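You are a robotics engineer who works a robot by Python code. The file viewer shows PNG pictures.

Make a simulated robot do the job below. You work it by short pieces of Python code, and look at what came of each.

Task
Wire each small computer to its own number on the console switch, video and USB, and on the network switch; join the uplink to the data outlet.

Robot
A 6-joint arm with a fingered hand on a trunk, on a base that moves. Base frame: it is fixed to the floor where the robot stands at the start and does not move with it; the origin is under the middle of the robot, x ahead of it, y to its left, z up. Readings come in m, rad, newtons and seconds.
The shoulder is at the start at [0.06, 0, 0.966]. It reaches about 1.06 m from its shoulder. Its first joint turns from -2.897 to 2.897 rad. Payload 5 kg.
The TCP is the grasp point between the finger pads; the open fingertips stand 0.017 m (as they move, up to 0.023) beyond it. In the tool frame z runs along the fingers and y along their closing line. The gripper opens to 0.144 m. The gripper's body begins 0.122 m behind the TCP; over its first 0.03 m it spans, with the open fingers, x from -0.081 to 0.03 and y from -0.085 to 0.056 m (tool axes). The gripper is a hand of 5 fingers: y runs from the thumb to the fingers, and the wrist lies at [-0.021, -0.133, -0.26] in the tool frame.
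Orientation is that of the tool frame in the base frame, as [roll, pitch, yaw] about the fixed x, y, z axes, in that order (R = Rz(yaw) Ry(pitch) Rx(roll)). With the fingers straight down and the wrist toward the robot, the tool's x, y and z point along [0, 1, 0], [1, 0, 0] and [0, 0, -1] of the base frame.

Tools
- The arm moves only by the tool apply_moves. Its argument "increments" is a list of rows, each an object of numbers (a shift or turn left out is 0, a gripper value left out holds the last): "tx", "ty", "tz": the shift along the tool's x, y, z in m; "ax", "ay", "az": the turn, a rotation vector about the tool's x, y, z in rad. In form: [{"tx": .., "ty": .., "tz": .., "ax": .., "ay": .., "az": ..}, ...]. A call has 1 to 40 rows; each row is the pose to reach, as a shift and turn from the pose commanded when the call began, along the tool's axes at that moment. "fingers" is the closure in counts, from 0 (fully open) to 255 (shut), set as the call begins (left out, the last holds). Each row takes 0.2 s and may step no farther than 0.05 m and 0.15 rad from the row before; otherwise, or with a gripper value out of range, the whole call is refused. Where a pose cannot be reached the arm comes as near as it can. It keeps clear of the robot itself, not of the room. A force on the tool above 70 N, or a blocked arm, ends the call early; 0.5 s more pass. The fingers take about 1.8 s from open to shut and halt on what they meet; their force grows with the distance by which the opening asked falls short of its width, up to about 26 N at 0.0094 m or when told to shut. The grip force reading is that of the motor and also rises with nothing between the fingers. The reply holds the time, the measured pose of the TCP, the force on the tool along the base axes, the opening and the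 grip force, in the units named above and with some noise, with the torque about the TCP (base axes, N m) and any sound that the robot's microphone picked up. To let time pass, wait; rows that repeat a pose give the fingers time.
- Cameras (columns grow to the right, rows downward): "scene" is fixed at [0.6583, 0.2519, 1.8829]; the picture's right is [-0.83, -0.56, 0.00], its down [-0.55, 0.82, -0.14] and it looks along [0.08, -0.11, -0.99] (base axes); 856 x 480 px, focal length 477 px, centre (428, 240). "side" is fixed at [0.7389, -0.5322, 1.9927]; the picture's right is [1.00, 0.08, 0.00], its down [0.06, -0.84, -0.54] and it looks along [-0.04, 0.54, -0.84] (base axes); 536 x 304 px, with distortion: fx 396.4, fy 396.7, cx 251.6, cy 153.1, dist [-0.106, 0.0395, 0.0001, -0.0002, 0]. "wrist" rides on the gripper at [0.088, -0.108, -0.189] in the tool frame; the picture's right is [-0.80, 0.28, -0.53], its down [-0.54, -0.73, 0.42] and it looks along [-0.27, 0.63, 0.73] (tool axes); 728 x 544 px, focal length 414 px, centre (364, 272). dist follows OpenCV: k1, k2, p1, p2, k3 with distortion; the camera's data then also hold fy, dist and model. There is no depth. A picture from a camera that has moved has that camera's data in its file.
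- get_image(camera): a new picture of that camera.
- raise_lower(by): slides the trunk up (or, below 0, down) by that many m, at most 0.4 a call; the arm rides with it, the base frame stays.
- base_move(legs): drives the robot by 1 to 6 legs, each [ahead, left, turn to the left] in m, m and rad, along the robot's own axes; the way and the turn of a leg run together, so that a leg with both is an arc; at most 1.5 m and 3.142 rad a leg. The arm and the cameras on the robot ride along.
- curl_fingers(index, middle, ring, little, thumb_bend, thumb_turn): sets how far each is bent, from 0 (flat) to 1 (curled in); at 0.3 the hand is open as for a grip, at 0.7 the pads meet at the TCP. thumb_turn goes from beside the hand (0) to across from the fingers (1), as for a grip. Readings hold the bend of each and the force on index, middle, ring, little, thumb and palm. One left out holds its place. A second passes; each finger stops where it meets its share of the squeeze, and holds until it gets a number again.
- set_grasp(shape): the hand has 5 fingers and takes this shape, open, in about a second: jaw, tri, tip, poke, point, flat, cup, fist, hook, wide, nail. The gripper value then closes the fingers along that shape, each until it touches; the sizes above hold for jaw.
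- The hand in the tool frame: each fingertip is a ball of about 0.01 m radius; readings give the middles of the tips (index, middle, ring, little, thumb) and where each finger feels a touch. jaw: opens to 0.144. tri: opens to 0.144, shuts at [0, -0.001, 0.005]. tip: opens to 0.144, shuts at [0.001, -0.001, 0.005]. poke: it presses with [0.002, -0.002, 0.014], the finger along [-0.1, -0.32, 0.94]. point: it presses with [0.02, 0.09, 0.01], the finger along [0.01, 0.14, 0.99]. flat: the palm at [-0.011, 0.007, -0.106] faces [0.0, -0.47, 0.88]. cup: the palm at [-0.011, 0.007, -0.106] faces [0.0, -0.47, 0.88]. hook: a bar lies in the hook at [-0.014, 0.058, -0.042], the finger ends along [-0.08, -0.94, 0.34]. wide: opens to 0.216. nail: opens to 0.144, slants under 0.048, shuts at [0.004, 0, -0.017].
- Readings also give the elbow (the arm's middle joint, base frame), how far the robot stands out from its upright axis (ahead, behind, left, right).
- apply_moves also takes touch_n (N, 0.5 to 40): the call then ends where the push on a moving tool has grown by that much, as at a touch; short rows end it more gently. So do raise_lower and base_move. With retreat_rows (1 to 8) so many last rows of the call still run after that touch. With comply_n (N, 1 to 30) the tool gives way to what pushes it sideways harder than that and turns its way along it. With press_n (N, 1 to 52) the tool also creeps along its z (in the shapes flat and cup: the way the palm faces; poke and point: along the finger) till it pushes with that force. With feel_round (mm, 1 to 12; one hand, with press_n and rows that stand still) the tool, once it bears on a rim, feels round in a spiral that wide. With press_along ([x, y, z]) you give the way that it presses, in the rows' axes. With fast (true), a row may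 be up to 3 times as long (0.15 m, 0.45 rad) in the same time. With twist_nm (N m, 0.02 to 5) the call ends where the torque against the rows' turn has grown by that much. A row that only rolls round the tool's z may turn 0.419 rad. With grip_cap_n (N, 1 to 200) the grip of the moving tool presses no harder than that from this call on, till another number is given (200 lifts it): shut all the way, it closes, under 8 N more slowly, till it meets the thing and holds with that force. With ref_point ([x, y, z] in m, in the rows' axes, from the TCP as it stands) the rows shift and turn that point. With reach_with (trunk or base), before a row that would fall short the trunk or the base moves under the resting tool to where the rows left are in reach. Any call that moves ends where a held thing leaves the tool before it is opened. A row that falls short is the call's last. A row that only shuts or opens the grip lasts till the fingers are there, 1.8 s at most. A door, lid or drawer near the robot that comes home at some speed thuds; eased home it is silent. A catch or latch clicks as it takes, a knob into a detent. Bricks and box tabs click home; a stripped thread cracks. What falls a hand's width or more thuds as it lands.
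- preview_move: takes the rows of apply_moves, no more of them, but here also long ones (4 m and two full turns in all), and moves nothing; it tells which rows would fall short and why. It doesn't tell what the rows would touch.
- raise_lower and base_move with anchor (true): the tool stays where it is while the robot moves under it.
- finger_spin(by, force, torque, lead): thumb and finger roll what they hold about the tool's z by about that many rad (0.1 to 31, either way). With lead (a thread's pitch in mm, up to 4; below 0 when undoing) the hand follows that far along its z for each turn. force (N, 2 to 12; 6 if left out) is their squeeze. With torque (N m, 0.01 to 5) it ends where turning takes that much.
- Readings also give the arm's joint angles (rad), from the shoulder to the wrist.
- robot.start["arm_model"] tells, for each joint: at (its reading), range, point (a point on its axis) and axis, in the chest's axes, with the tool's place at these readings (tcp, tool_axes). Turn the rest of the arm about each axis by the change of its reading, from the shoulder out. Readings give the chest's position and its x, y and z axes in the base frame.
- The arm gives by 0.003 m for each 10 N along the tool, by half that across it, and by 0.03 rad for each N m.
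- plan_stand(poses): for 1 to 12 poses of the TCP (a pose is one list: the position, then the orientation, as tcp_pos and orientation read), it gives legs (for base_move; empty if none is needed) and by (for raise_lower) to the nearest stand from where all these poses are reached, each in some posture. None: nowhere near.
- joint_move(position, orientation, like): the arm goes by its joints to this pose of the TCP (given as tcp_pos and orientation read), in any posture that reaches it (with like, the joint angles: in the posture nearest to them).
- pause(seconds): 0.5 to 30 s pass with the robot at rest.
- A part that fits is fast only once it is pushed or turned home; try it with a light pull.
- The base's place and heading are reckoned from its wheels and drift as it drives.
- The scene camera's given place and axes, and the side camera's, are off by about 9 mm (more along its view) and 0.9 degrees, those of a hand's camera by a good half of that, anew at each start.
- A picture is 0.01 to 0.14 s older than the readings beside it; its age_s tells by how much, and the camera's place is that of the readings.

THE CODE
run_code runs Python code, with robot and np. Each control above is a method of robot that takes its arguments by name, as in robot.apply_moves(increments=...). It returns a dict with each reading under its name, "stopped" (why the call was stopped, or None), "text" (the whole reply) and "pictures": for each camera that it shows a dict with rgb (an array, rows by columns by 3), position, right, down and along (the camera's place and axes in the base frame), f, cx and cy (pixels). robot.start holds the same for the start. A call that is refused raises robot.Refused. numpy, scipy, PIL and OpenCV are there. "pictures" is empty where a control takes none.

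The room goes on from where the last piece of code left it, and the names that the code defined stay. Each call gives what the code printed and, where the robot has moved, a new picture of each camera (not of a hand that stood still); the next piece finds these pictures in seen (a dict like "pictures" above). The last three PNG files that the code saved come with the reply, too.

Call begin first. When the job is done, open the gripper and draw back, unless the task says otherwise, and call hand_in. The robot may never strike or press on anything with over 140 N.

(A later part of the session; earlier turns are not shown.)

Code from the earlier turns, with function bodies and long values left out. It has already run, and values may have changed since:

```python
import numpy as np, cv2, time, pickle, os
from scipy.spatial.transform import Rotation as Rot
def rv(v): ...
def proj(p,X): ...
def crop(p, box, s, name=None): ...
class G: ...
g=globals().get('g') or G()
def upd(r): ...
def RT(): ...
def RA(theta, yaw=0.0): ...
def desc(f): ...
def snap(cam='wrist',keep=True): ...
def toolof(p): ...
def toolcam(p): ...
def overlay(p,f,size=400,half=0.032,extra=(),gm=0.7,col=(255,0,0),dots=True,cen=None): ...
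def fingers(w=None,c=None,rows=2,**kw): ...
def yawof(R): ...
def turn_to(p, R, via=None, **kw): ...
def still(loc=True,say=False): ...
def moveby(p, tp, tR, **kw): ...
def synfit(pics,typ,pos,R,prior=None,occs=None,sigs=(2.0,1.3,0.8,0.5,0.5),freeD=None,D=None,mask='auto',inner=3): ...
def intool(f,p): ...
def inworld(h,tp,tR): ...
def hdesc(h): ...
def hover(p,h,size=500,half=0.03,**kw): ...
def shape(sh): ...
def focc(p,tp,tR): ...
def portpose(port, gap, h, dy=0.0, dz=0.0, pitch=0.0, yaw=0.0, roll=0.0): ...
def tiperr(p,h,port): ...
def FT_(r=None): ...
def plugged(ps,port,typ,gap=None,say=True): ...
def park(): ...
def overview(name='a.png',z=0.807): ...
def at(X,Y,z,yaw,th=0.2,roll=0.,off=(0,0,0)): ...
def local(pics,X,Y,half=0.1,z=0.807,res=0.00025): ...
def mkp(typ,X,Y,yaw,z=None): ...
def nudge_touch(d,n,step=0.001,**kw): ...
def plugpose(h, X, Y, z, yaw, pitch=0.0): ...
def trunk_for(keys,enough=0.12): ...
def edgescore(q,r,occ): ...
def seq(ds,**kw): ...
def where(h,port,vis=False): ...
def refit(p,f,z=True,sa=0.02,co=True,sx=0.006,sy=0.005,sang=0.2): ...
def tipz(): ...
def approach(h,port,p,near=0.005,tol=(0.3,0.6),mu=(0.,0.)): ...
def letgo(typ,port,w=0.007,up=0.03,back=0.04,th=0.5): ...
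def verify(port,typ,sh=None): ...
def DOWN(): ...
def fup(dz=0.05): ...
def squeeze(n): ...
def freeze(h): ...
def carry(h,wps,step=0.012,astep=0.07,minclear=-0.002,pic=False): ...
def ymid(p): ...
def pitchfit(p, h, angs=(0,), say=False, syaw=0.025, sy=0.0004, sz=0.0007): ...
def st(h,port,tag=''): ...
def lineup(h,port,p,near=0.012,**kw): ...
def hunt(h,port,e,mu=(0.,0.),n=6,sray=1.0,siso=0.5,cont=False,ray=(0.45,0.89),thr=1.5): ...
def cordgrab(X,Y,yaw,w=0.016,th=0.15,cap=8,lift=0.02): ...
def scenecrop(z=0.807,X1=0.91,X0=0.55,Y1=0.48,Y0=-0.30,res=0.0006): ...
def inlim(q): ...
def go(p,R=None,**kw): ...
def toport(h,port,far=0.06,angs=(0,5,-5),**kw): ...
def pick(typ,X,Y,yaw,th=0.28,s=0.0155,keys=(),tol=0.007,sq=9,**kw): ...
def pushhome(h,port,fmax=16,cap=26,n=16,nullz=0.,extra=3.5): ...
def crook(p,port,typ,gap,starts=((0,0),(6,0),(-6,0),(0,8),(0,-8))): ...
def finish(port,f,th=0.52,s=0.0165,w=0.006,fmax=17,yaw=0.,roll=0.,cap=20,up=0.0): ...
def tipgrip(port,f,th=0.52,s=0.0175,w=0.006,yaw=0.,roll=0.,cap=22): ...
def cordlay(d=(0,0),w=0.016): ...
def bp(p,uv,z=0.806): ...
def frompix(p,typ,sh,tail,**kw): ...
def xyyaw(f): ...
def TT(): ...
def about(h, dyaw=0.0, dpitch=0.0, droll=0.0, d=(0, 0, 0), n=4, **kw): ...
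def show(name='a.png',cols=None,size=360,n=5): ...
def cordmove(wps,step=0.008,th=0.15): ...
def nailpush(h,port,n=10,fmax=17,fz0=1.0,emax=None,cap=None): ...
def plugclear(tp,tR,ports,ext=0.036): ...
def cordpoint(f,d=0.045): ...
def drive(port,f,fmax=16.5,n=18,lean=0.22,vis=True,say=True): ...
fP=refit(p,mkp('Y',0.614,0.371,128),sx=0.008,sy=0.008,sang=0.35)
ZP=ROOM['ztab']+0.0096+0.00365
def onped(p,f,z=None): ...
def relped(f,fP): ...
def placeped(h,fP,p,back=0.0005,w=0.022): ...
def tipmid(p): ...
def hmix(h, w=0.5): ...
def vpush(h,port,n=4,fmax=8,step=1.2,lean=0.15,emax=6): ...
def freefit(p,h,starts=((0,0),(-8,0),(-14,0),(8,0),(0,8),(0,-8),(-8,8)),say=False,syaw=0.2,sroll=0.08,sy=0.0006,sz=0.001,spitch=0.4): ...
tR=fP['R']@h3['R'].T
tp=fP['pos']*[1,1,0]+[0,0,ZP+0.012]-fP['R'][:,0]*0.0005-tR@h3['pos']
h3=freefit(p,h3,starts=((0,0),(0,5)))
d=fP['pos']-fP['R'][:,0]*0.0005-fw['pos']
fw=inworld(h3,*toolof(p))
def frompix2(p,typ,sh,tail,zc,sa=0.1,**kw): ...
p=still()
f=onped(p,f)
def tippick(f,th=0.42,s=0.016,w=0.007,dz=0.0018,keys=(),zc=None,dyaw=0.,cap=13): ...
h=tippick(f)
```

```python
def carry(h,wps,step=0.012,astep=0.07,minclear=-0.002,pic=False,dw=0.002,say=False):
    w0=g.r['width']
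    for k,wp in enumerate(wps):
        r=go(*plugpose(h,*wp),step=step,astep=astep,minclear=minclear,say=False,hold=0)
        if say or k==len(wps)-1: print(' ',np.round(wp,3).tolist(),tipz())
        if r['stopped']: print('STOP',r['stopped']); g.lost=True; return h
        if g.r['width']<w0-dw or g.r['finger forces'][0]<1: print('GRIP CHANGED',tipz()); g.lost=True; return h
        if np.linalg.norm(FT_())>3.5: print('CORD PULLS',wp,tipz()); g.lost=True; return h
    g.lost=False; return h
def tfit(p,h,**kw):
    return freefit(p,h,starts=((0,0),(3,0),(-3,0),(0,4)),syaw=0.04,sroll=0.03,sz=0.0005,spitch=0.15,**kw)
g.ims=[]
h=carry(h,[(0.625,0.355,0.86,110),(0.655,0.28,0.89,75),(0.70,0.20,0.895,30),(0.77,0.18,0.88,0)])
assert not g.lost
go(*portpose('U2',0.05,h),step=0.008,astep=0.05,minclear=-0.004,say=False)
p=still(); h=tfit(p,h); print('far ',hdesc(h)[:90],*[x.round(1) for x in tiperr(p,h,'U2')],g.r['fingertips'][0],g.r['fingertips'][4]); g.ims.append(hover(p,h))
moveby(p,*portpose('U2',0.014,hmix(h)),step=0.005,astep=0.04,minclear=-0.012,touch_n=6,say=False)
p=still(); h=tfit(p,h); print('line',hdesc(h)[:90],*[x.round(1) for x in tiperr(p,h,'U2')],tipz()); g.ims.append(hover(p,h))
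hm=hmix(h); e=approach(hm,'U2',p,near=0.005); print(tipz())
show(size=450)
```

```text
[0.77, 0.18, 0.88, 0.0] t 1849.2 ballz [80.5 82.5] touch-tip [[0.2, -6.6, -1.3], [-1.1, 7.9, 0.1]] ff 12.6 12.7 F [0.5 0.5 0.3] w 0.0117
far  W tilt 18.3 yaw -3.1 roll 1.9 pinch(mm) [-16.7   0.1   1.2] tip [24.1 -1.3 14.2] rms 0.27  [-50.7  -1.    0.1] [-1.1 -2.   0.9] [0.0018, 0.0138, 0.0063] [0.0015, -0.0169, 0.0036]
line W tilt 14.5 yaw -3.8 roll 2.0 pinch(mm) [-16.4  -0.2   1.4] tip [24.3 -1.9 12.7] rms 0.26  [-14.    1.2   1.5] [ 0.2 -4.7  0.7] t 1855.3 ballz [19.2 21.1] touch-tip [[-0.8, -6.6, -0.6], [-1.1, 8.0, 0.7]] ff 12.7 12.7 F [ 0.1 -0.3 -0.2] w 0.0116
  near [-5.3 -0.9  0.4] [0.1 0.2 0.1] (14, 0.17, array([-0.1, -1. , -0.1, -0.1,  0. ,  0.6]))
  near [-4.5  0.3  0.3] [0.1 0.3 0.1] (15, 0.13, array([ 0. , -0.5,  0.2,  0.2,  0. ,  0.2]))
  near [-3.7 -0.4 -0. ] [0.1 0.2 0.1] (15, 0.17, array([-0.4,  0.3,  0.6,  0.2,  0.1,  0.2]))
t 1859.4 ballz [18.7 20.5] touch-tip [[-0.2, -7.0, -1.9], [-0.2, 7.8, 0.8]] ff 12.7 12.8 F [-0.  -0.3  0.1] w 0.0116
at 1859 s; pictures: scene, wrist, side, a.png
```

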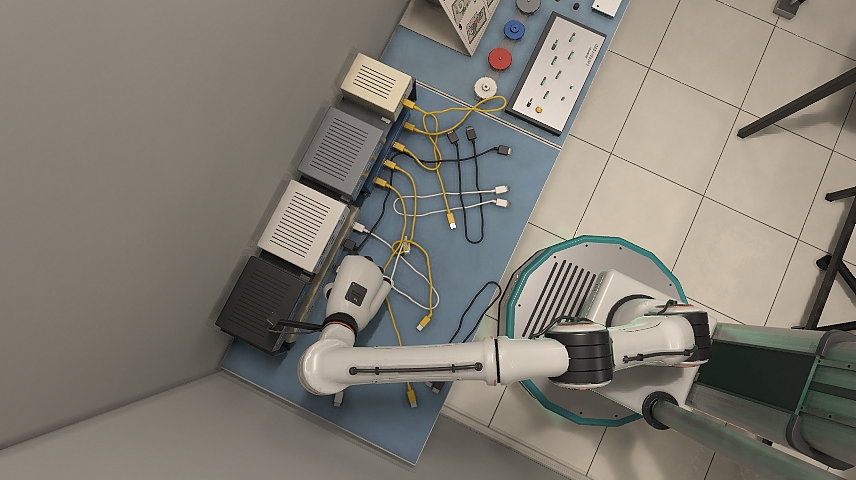

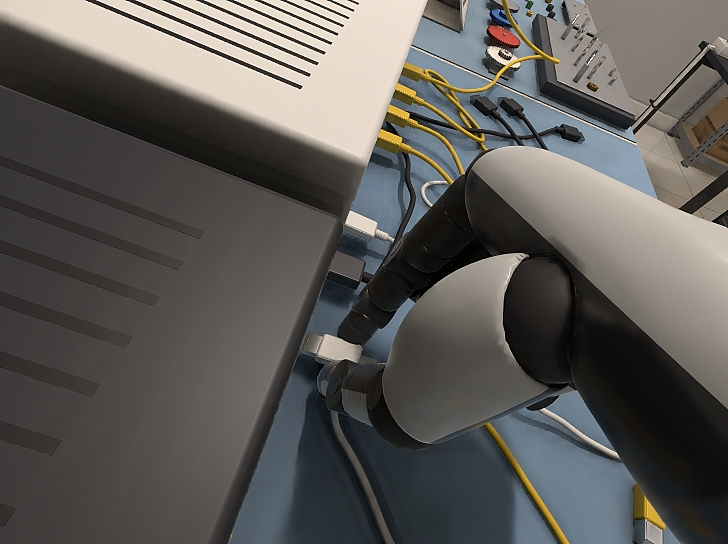

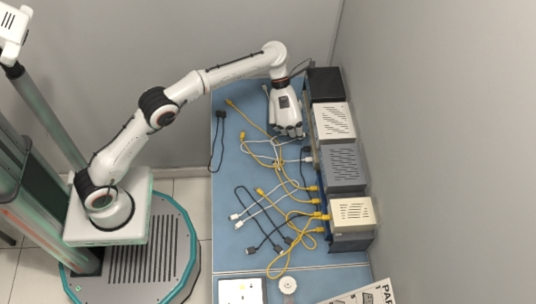

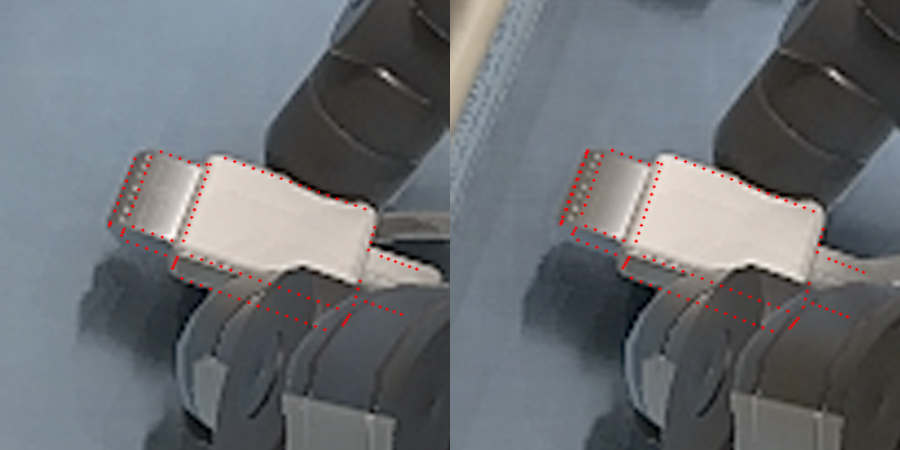

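```python
g.ims=[]
hm=hmix(h,1.0); hm['h0']=h['h0']; print(hdesc(hm)[:90])
seq([(-2,0,0),(-4,0,0),(-4,0,0)]); p=still()
e=approach(hm,'U2',p,near=0.005); g.ims.append(hover(g.lastp,hm))
def probe2(h,port,e,t=(0,0),n=2.5,depth=3.5):
    d=(np.array(t)-e[1:])*0.7; xs=np.arange(0.5,depth-e[0]+0.49,0.5)
    seq([(x,*d) for x in xs],touch_n=n); stp=g.r['stopped']; upd(robot.pause(seconds=0.5)); return st(h,port,'try %s%s'%(t,' stop' if stp else ''))
e=probe2(hm,'U2',e); print(tipz(),g.r['fingertips'][0],g.r['fingertips'][4]); g.ims.append(hover(g.lastp,hm))
show(size=450)
```

```text
W tilt 20.1 yaw -4.3 roll 0.6 pinch(mm) [-16.4   0.9   0.7] tip [23.7 -1.  14.5] rms 0.26 
  near [-4.1  0.4  0.1] [-0.3 -0.1 -0.3] (14, 0.13, array([-0.4, -0.8, -0.9,  0.1,  0.2,  0.5]))
  near [-3.7 -0.  -0.1] [-0.3 -0.1 -0.3] (14, 0.14, array([-0.5, -0.5, -1.3,  0.5,  0.3,  0.3]))
  try (0, 0) stop [0.8 0.3 0. ] F [-1.  -0.   0.8] Ty -0.03 ff 12.9 w 0.0116 
t 1866.6 ballz [18.3 20.3] touch-tip [[0.2, -7.1, -1.7], [-0.5, 9.6, 0.3]] ff 12.9 12.4 F [-1.  -0.   0.8] w 0.0116 [0.0012, 0.015, 0.0066] [0.0004, -0.0168, 0.0036]
at 1867 s; pictures: scene, wrist, side, a.png
```

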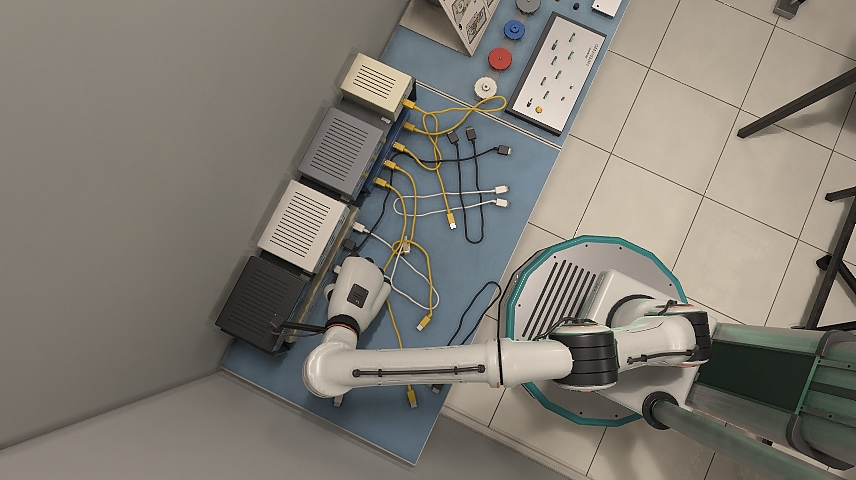

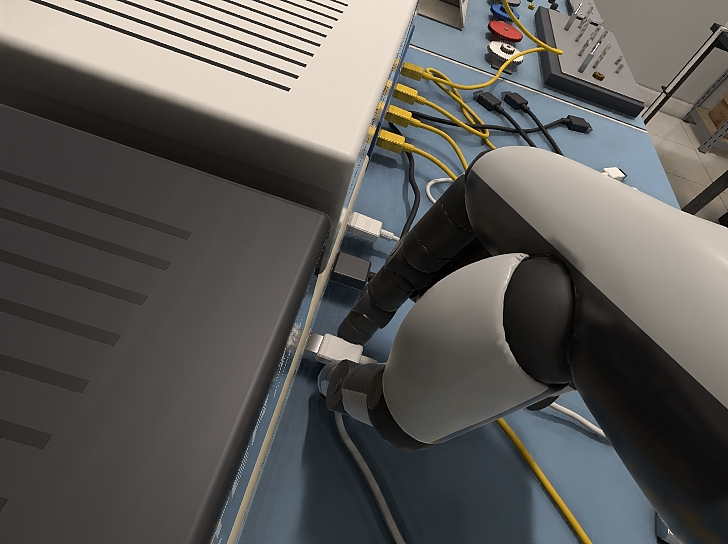

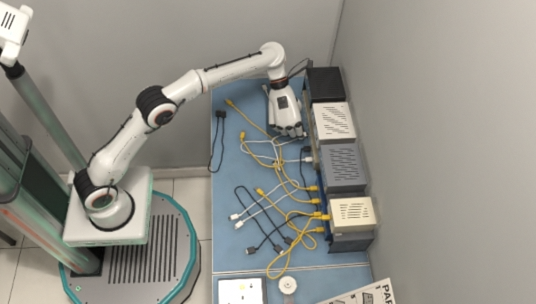

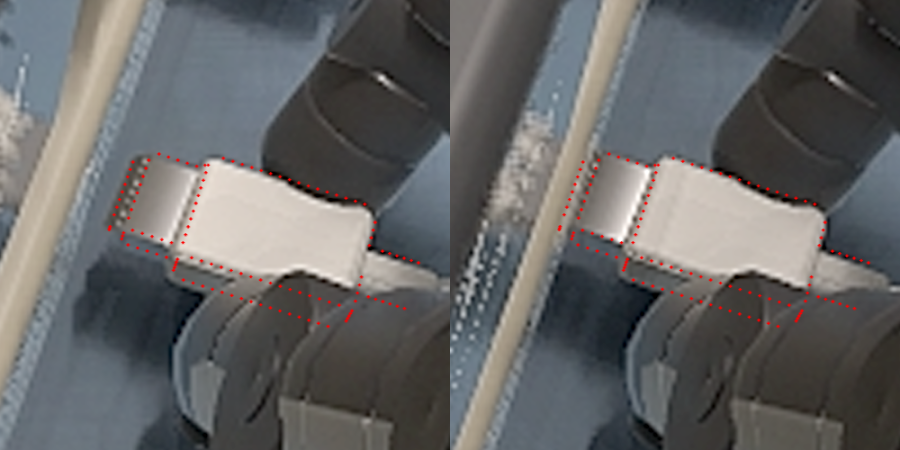

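```python
g.ims=[]
for k in range(2):
    seq([(1.0,0,0)]*4); e=st(hm,'U2','push')
    if FT_()[0]<-3.5: break
g.ims.append(hover(g.lastp,hm)); print(g.r['fingertips'][0],g.r['fingertips'][4])
show(size=450)
```

```text
push [1.4 0.2 0.1] F [-2.9 -0.3  0.5] Ty 0.02 ff 12.8 w 0.0116 
  push [1.7 0.  0.2] F [-4.3 -0.6  0.4] Ty 0.05 ff 13.0 w 0.0116 
[0.0012, 0.015, 0.0066] [0.0004, -0.0168, 0.0036]
at 1868 s; pictures: scene, wrist, side, a.png
```

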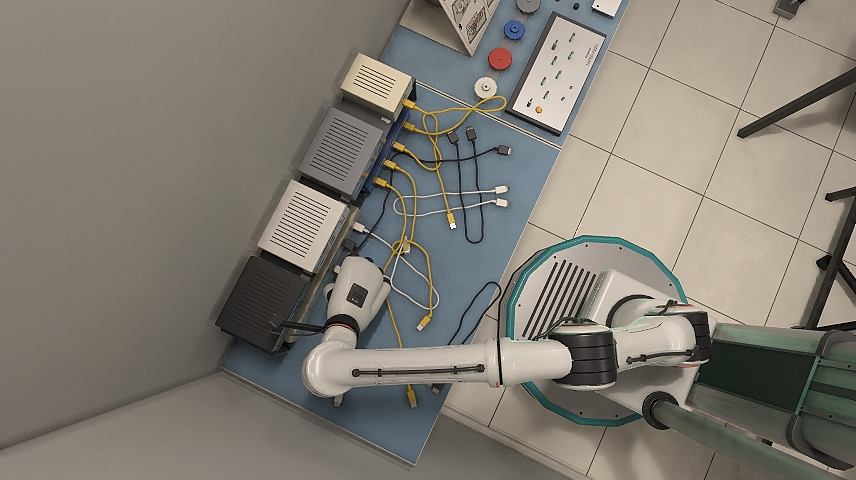

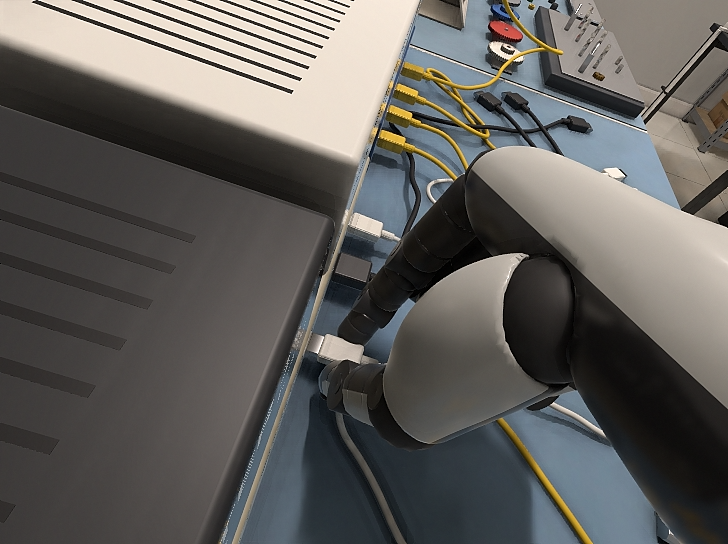

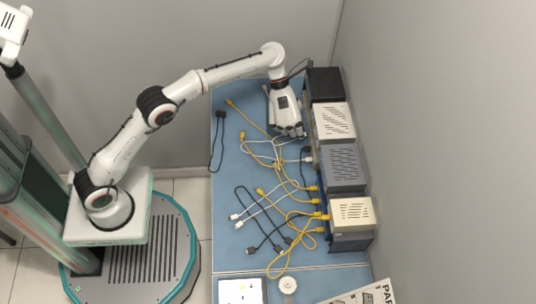

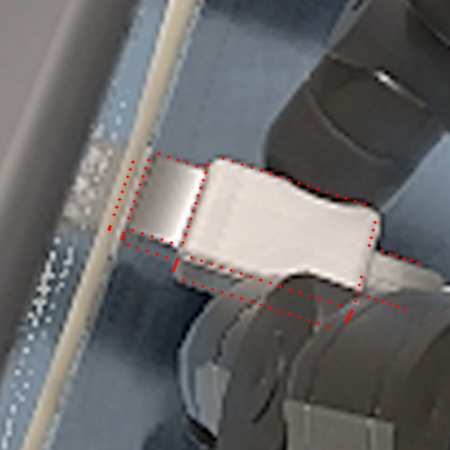

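```python
def seendepth(h,port):
    # slide the model along its axis and across the view only; gives the true depth of the tip
    p=g.lastp; q=toolcam(p); occ=focc(p,np.zeros(3),np.eye(3)); v=h['pos']-q['position']; v/=np.linalg.norm(v)
    def pr(pn,Rn):
        w=Rot.from_matrix(Rn@h['R'].T).as_rotvec(); wv=w@v
        return np.r_[(pn-h['pos'])@v/0.0002,(w-wv*v)/0.005,wv/0.1]
    best=None
    for d in (0,-0.0012):
        r=synfit([q],h['typ'],h['pos']+h['R'][:,0]*d,h['R'],prior=pr,occs=[occ],sigs=(1.0,0.6,0.5)); r['q']=edgescore(q,r,occ)-60*r['rms']
        if best is None or r['q']>best['q']: best=r
    best['h0']=h['h0']; return best,tiperr(p,best,port)[0],np.degrees(Rot.from_matrix(best['R']@h['R'].T).as_rotvec()@v)
def tryat(h,port,e,t,n=2.5,depth=3.5):
    if e[0]>-1.5:
        d=(np.array(t)-e[1:])*0.85; b=-2.5-e[0]+min(0,FT_()[0])*0.3; seq([(b,0,0),(b,0,0),(b,*d),(b,*d),(b,*d)]); e,_,_=where(h,port)
    e=probe2(h,port,e,t,n,depth)
    if FT_()[0]>-2.5: seq([(1.2,0,0)]*4); e=st(h,port,'  on')
    r,e2,w=seendepth(h,port); print('     seen',e2.round(1),'turn %.1f'%w); g.ims.append(hover(g.lastp,r,size=400)); return e,e2
g.ims=[]
r,e2,w=seendepth(hm,'U2'); print('seen',e2.round(1),w)
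for t in [(-0.5,-1.2),(0.6,1.3),(-0.9,-2.3)]:
    e,e2=tryat(hm,'U2',e,t)
    if e2[0]>1.5: break
show(size=400)
```

```text
seen [ 0.8 -0.1  0.2] 1.0141332127835916
  try (-0.5, -1.2) stop [ 0.6 -0.5 -0.8] F [-0.8 -0.1  0.7] Ty -0.01 ff 12.8 w 0.0116 
    on [ 1.2 -0.2 -0.5] F [-3.2 -0.3  0.4] Ty 0.00 ff 12.9 w 0.0116 
     seen [ 1.  -1.2 -0. ] turn 3.5
  try (0.6, 1.3) stop [0.6 0.3 0.8] F [-1.5 -1.  -0.3] Ty 0.04 ff 12.8 w 0.0119 
    on [0.6 0.2 0.8] F [-1.8 -0.1 -0.4] Ty -0.00 ff 12.6 w 0.0119 
     seen [-0.   0.4  0.8] turn 0.4
  try (-0.9, -2.3) stop [-0.2 -1.9 -1.3] F [-2.1 -0.1  0.1] Ty 0.02 ff 12.7 w 0.0119 
    on [ 0.1 -2.  -1.2] F [-4.  -0.5  0.2] Ty 0.06 ff 13.0 w 0.0119 
     seen [-0.6 -0.9 -1.8] turn -1.6
at 1883 s; pictures: scene, wrist, side, a.png
```

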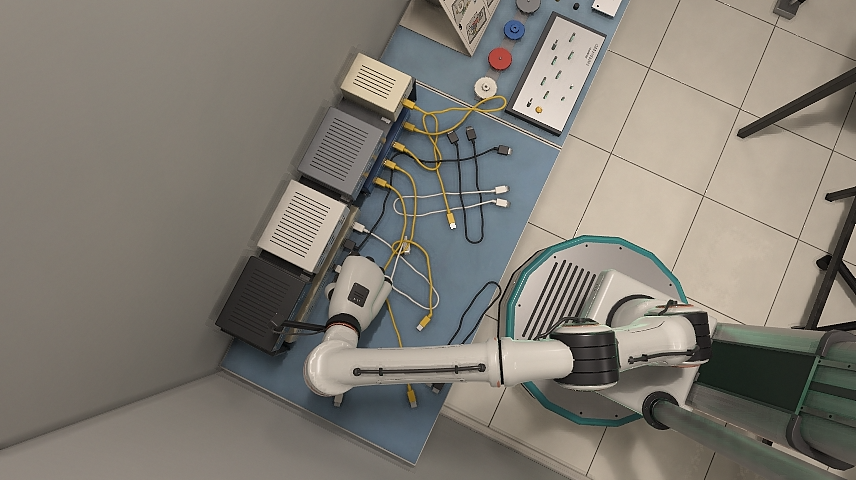

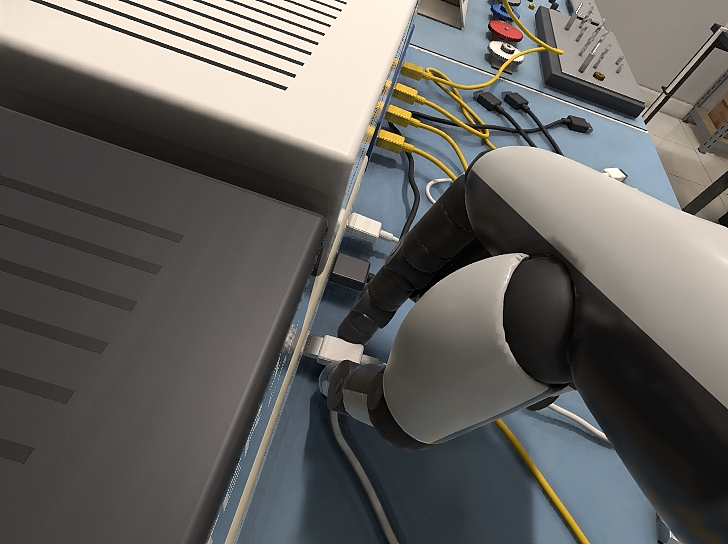

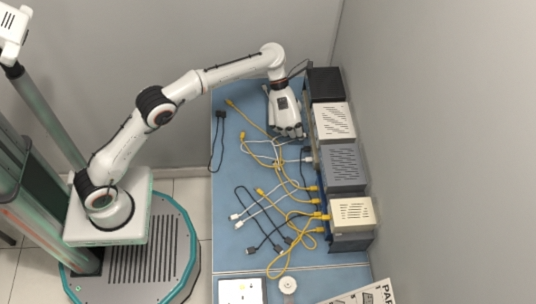

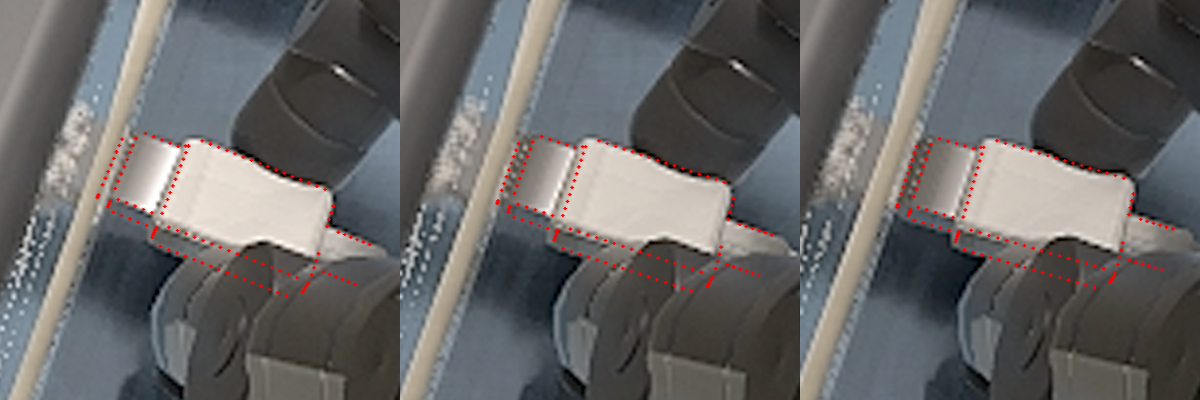

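```python
def wpush(h,port,e,z0,n=8,fmax=15,step=1.2,lean=0.15,dmax=5.0):
    for k in range(n):
        F=FT_(); d=[np.clip((F[1]-lean*F[0])*0.3,-0.5,0.5),np.clip((z0-e[2])*0.7,-0.6,0.6)]; seq([(step,*d)]*4); e=st(h,port,'push')
        r,e2,w=seendepth(h,port); print('       seen',e2.round(1),'turn %.1f'%w,TT().round(2))
        if FT_()[0]<-fmax or e2[0]>dmax or abs(w)>9: break
    g.ims.append(hover(g.lastp,r,size=400)); return e,e2
g.ims=[]; g.snap=False
e,e2=tryat(hm,'U2',e,(-0.2,-0.2))
if e2[0]>0.5: e,e2=wpush(hm,'U2',e,-0.2,n=7,fmax=13)
print(tipz()); show(size=450)
```

```text
try (-0.2, -0.2) stop [0.2 0.1 0. ] F [0.7 0.5 0. ] Ty 0.04 ff 12.3 w 0.0115 
    on [ 1.  -0.2  0.2] F [-2.3  0.2  0.3] Ty 0.00 ff 12.6 w 0.0115 
     seen [ 0.1 -0.   0.1] turn 0.1
t 1887.7 ballz [19.3 21.3] touch-tip [[-0.3, -7.3, -1.8], [1.1, 9.4, 0.7]] ff 12.6 12.8 F [-2.3  0.2  0.3] w 0.0115
at 1888 s; pictures: scene, wrist, side, a.png
```

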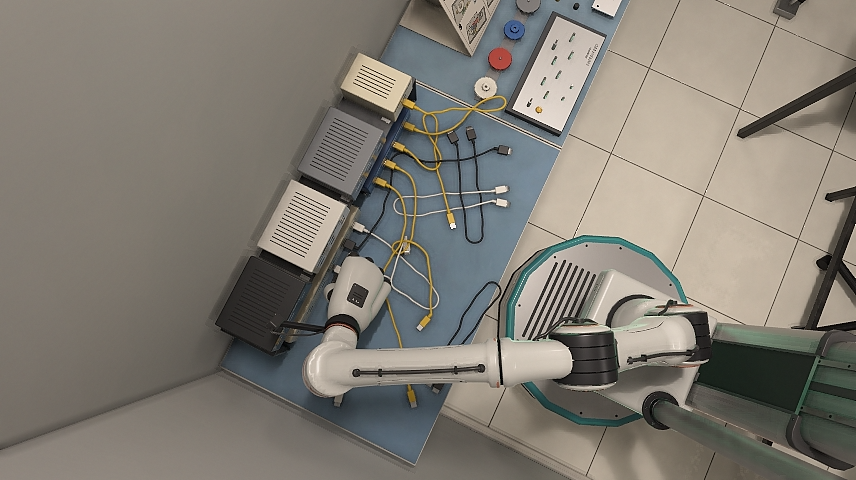

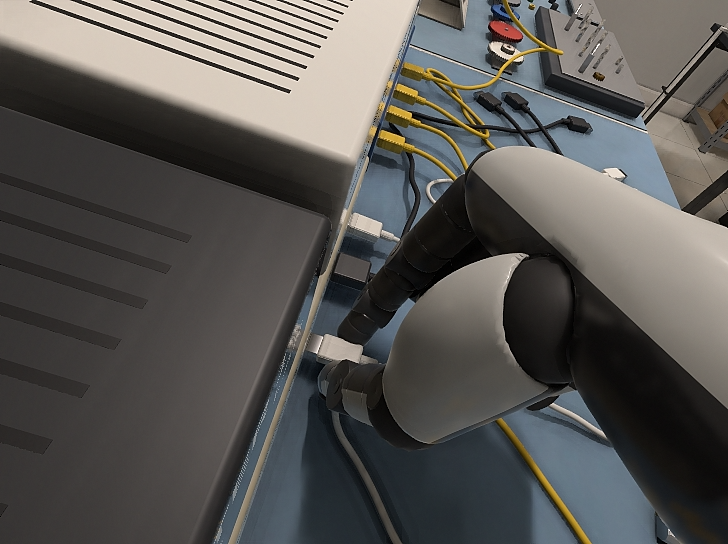

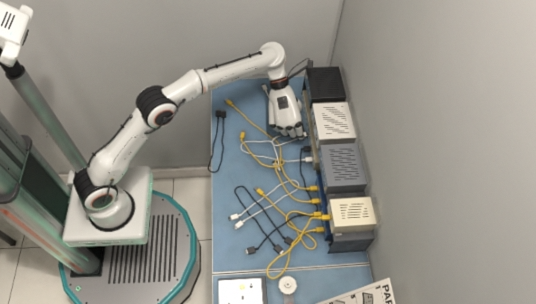

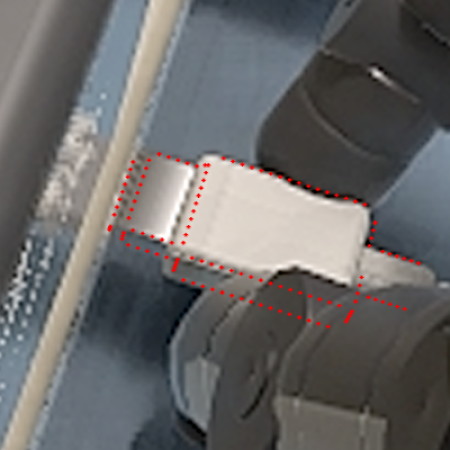

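```python
def setref(p,h):
    q=toolcam(p); D=h['D']; V=np.array([[x,y,z] for x in (0.002,-D[0]-0.002) for y in (-D[1]/2-0.0015,D[1]/2+0.0015) for z in (D[2]/2,)])
    uv=proj(q,V@h['R'].T+h['pos']); c=uv.mean(0); g.ref=dict(q=q,h=h,c=c,uv=uv,img=cv2.cvtColor(p['rgb'],cv2.COLOR_RGB2GRAY).astype(np.float32))
def _warp(img,c,ang=0.,S=3,N=240):
    M=cv2.getRotationMatrix2D((float(c[0]),float(c[1])),ang,S); M[:,2]+=N/2-np.array(c); return cv2.warpAffine(img,M,(N,N),flags=cv2.INTER_CUBIC)
def track(port):
    # shift and turn of the held plug in the picture, against the reference picture
    R=g.ref; p=g.lastp; h=R['h']; img=cv2.cvtColor(p['rgb'],cv2.COLOR_RGB2GRAY).astype(np.float32); S=3
    T=_warp(R['img'],R['c'],N=180); m=np.zeros((180,180),np.uint8); cv2.fillConvexPoly(m,cv2.convexHull(((R['uv']-R['c'])*S+90).astype(np.int32)),1); best=None
    for ang in np.arange(-12,12.1,1.0):
        cc=cv2.matchTemplate(_warp(img,R['c'],ang),T,cv2.TM_CCOEFF_NORMED,mask=m.astype(np.float32)); j,i=np.unravel_index(np.nanargmax(cc),cc.shape)
        if best is None or cc[j,i]>best[0]: best=(cc[j,i],ang,np.array([i-30,j-30])/S)
    sc,ang,d=best; a=np.radians(ang); d=np.array([[np.cos(a),-np.sin(a)],[np.sin(a),np.cos(a)]])@d
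    q=R['q']; c3=h['pos']+h['R']@[-h['D'][0]/2,0,h['D'][2]/2]; v=c3-q['position']; zc=v@q['along']; v/=np.linalg.norm(v)
    t=(q['right']*d[0]+q['down']*d[1])*zc/q['f']; t-=v*(t@v); Q=rv(v*a); r=dict(h); r['R']=Q@h['R']; r['pos']=c3+t+Q@(h['pos']-c3)
    return r,tiperr(p,r,port)[0],ang,sc
def wpush(h,port,e,z0,n=8,fmax=15,step=1.2,lean=0.15,dmax=5.0):
    for k in range(n):
        F=FT_(); d=[np.clip((F[1]-lean*F[0])*0.3,-0.5,0.5),np.clip((z0-e[2])*0.7,-0.6,0.6)]; seq([(step,*d)]*4); e=st(h,port,'push')
        r,e2,w,sc=track(port); print('       seen',e2.round(1),'turn %.1f match %.2f'%(w,sc),TT().round(2))
        if FT_()[0]<-fmax or e2[0]>dmax or abs(w)>9: break
    g.ims.append(hover(g.lastp,r,size=400,dots=True)); return e,e2
pref=[q for q in g.pics if q['cam']=='wrist'][-1]
setref(pref,hm); g.ims=[hover(pref,hm,size=400)]
r,e2,w,sc=track('U2'); print(e2.round(1),w,sc); g.ims.append(hover(g.lastp,r,size=400))
e,e2=wpush(hm,'U2',e,-0.2,n=6,fmax=13)
print(tipz()); show(size=450)
```

```text
[ 0.7 -0.3  0.3] 0.0 0.9503969
  push [ 1.4 -0.1  0.4] F [-3.9  0.   0.6] Ty -0.02 ff 12.8 w 0.0115 
       seen [ 0.7 -0.3  0.6] turn 0.0 match 0.94 [ 0.04 -0.02  0.  ]
  push [ 2.1 -0.  -0.5] F [-5.9 -0.3  0.9] Ty 0.04 ff 13.0 w 0.0115 
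       seen [ 1.1 -0.6 -0.1] turn 1.0 match 0.93 [-0.04  0.04 -0.05]
  push [ 2.6  0.4 -1.5] F [-6.9 -0.9  1. ] Ty -0.03 ff 13.3 w 0.0116 
       seen [ 1.4 -0.9 -0.6] turn 3.0 match 0.94 [-0.   -0.03 -0.04]
  push [ 3.8  0.3 -0.7] F [-8.6 -0.8  1.1] Ty -0.00 ff 13.3 w 0.0116 
       seen [ 2.4 -0.9 -0. ] turn 2.0 match 0.93 [-0.04 -0.    0.03]
  push [4.5 0.7 0.1] F [-9.2 -1.5  0.7] Ty 0.01 ff 13.5 w 0.0116 
       seen [ 3.  -0.4  0.9] turn 2.0 match 0.94 [-0.02  0.01 -0.06]
  push [ 5.1  0.4 -0.1] F [-10.8  -1.5   0.9] Ty 0.04 ff 13.5 w 0.0116 
       seen [ 3.4 -0.8  0.7] turn 2.0 match 0.93 [-0.01  0.04 -0.04]
t 1893.3 ballz [18.7 20.3] touch-tip [[-0.5, -7.2, -1.7], [0.0, 8.4, -0.4]] ff 13.5 11.4 F [-10.8  -1.5   0.9] w 0.0116
at 1893 s; pictures: scene, wrist, side, a.png
```

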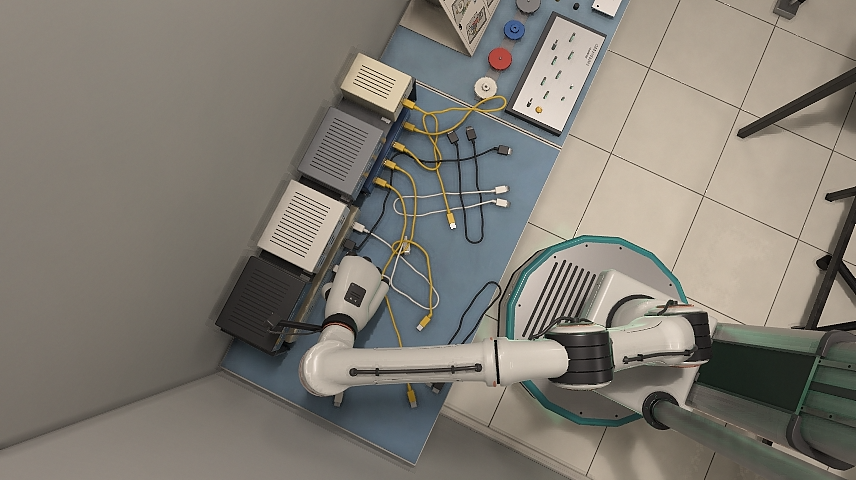

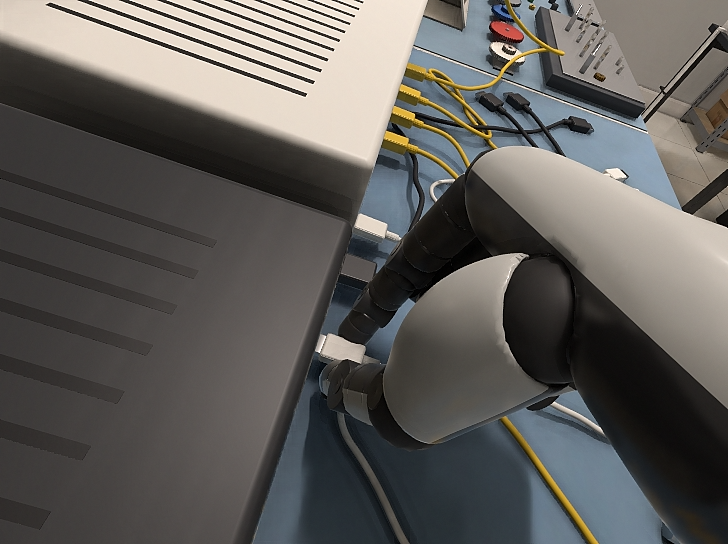

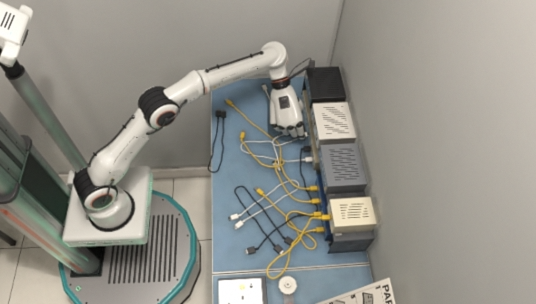

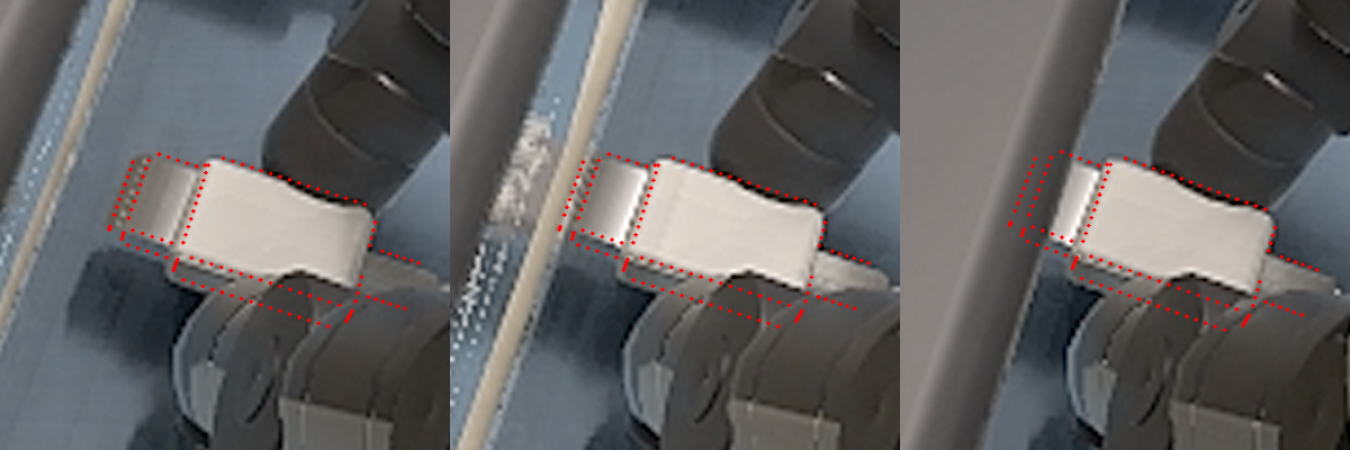

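```python
def blindpush(h,port,e,z0,n=12,fmax=16.5,step=1.3,lean=0.18,emax=None):
    emax=emax or h['D'][3]*1000+4.5; w0=g.r['width']
    for k in range(n):
        F=FT_(); d=[np.clip((F[1]-lean*F[0])*0.3,-0.5,0.5),np.clip((z0-e[2])*0.35,-0.4,0.4)]; seq([(step,*d)]*4); e=st(h,port,'push')
        if FT_()[0]<-(fmax if g.snap else fmax+2.5) or e[0]>emax or g.r['width']<w0-0.0025: break
    print(tipz()); return e
fingers(c=255,rows=2,grip_cap_n=16); g.cap=16
e=blindpush(hm,'U2',e,-0.1)
```

```text
push [ 6.   0.7 -0.1] F [-13.   -1.5   1.2] Ty 0.05 ff 16.1 w 0.0112 
  push [6.5 0.9 0.1] F [-14.1  -1.2   1.1] Ty 0.04 ff 16.3 w 0.0099 
  push [9.6 0.7 0.1] F [-11.2  -0.8   0.7] Ty 0.05 ff 15.7 w 0.0099 ['heard: snap']
  push [ 9.7  1.  -0.3] F [-12.2  -2.1   0.3] Ty 0.08 ff 16.4 w 0.0105 
  push [ 9.9  1.  -1. ] F [-15.   -3.2   0.9] Ty 0.06 ff 17.3 w 0.0106 
  push [12.9  0.8 -0.5] F [-13.1  -4.    0.6] Ty 0.04 ff 17.9 w 0.0104 
  push [12.9  0.7 -0.3] F [-14.2  -3.   -0.1] Ty 0.07 ff 16.8 w 0.0102 
  push [13.6  0.6 -0.4] F [-17.2  -3.3   0. ] Ty 0.08 ff 17.1 w 0.0103 
t 1901.2 ballz [18.9 19.9] touch-tip [[-1.3, -6.6, 0.2], [-0.1, 8.7, 0.7]] ff 17.1 13.9 F [-17.2  -3.3   0. ] w 0.0103
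at 1901 s; pictures: scene, wrist, side
```

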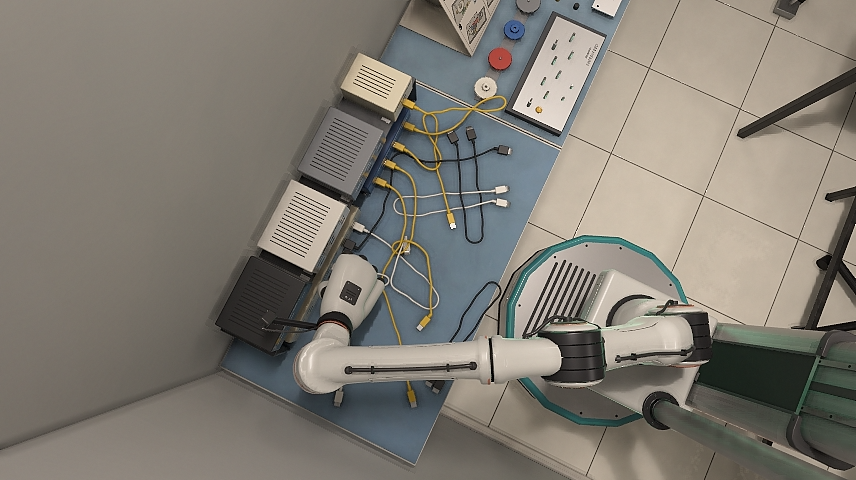

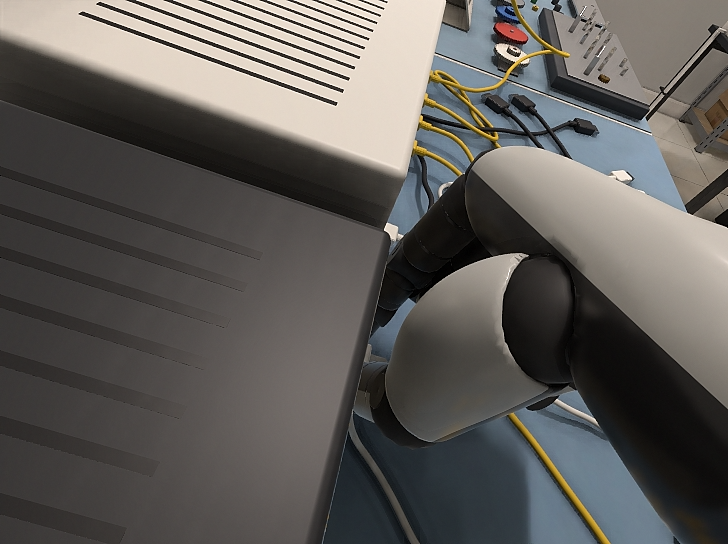

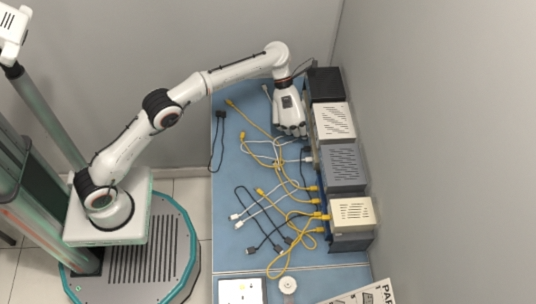

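```python
g.ims=[]
letgo('W','U2',w=0.007); f=verify('U2','W'); f=plugged(g.pics[-1],'V3','K'); g.ims.append(overlay(g.pics[-1],f,500,0.035)); f=plugged(g.pics[-1],'U3','W'); g.ims.append(overlay(g.pics[-1],f,500,0.035))
show('b.png')
go(*at(0.80,0.18,0.91,0,th=0.5),step=0.012,minclear=0.0,say=False)
park(); overview()
```

```text
U2 gap -0.1 mm off [ 0.2 -0.1] ypr [-2.3  0.7  3.4] rms 0.18
V3 gap 0.1 mm off [ 0.1 -0. ] ypr [ 1.  -0.4 -0.5] rms 0.13
U3 gap 0.0 mm off [-0.   0.1] ypr [-0.2 -2.8  0.4] rms 0.25
at 1916 s; pictures: scene, wrist, side, b.png, a.png
```

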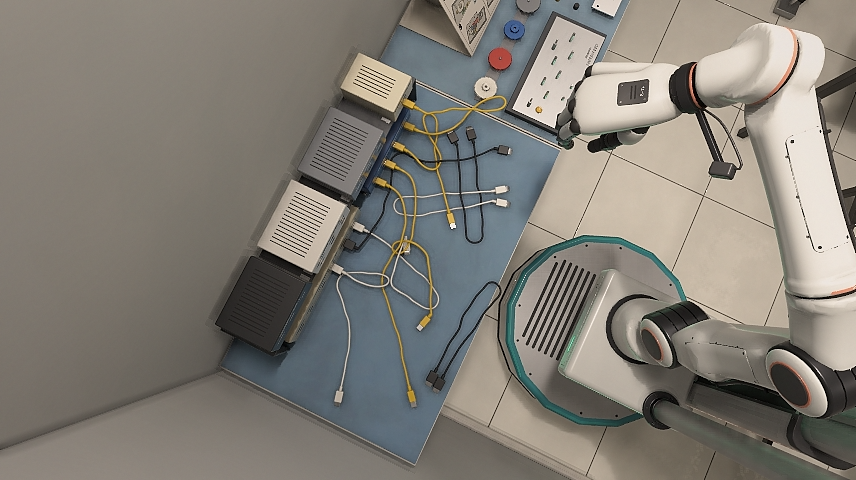

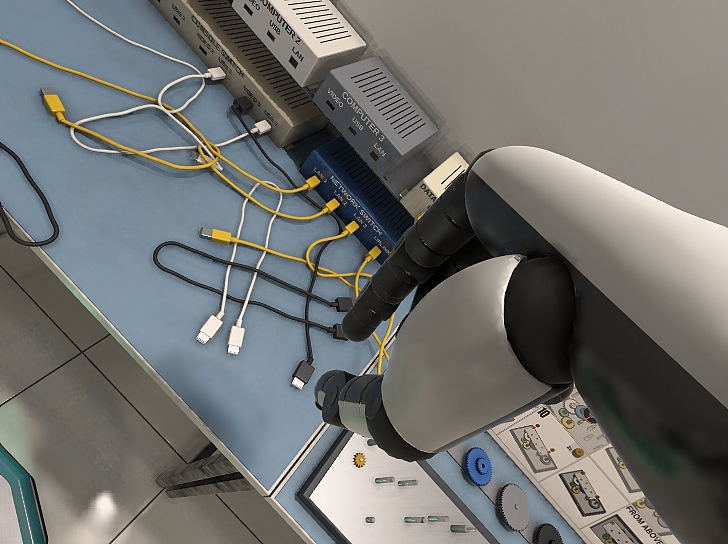

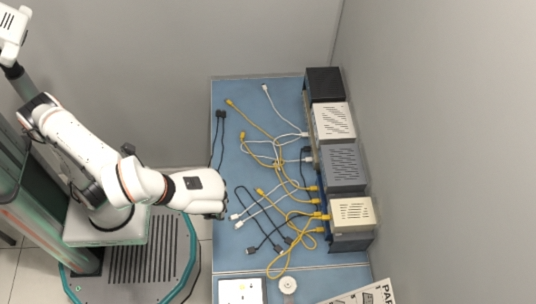

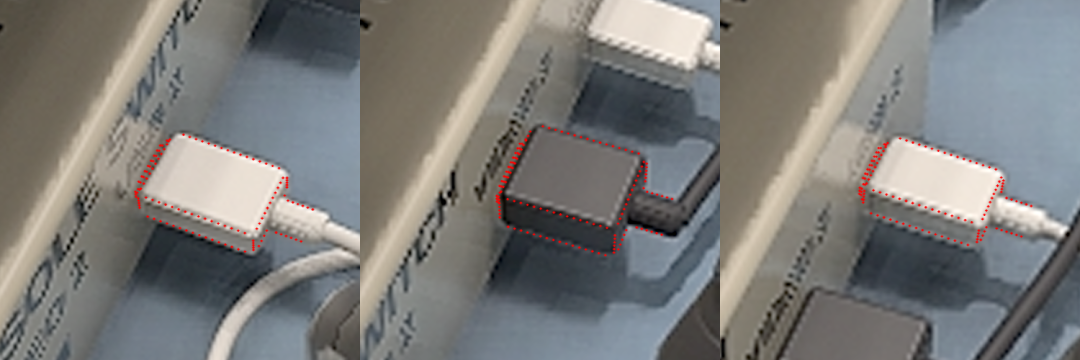

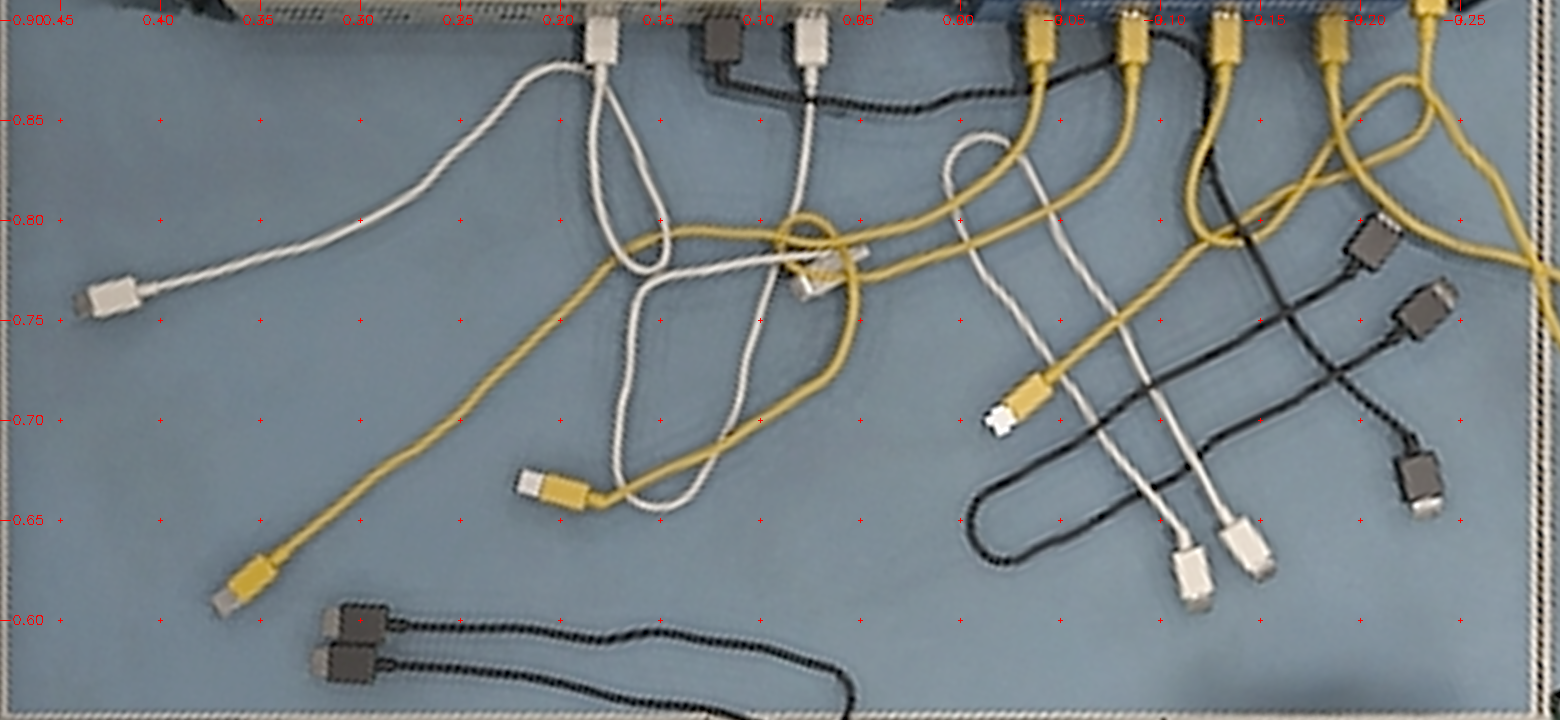

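```python
g.ims=[]
shape('nail'); fingers(0.014,grip_cap_n=200)
print(trunk_for([at(0.72,-0.10,0.87,-58,0.15),at(0.74,-0.135,0.81,-58,0.15),at(0.72,0.0,0.95,10,0.15),at(0.73,0.33,0.86,75,0.15)]))
for yw in (-61,-50):
    print(yw,plugclear(*at(0.74,-0.135,0.811,yw,0.15),['OUT','L1','L2','L3']))
turn_to(*at(0.70,-0.10,0.87,-58,0.15),say=False,minclear=0.005); p=still()
g.ims.append(local([p],0.75,-0.16,half=0.09,z=0.805)); show(size=700)
```

```text
trunk 0.11 [(np.float64(0.11), 0.82), (np.float64(0.1), 0.87), (np.float64(0.09), 0.92), (np.float64(0.08), 0.97), (np.float64(0.07), 1.03), (np.float64(0.06), 1.1)]
0.10737760525773707
-61 (0.0, 0.56, (np.float64(0.0162), 'hand(0.088, -0.115, -0.197)', 'dev'), {'OUT': (np.float64(0.0565), 'hand(0.088, -0.115, -0.197)'), 'L1': (np.float64(0.0854), 'hand(0.008, -0.064, -0.077)'), 'L2': (np.float64(0.0671), 'hand(0.003, -0.054, -0.025)'), 'L3': (np.float64(0.0668), 'hand(0.003, -0.054, -0.025)')})
-50 (0.0, 0.75, (np.float64(0.0187), 'hand(0.088, -0.115, -0.197)', 'dev'), {'OUT': (np.float64(0.0739), 'hand(0.088, -0.115, -0.197)'), 'L1': (np.float64(0.0858), 'hand(0.008, -0.064, -0.077)'), 'L2': (np.float64(0.0714), 'hand(0.003, -0.054, -0.025)'), 'L3': (np.float64(0.075), 'hand(0.003, -0.054, -0.025)')})
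at 1928 s; pictures: scene, wrist, side, a.png
```

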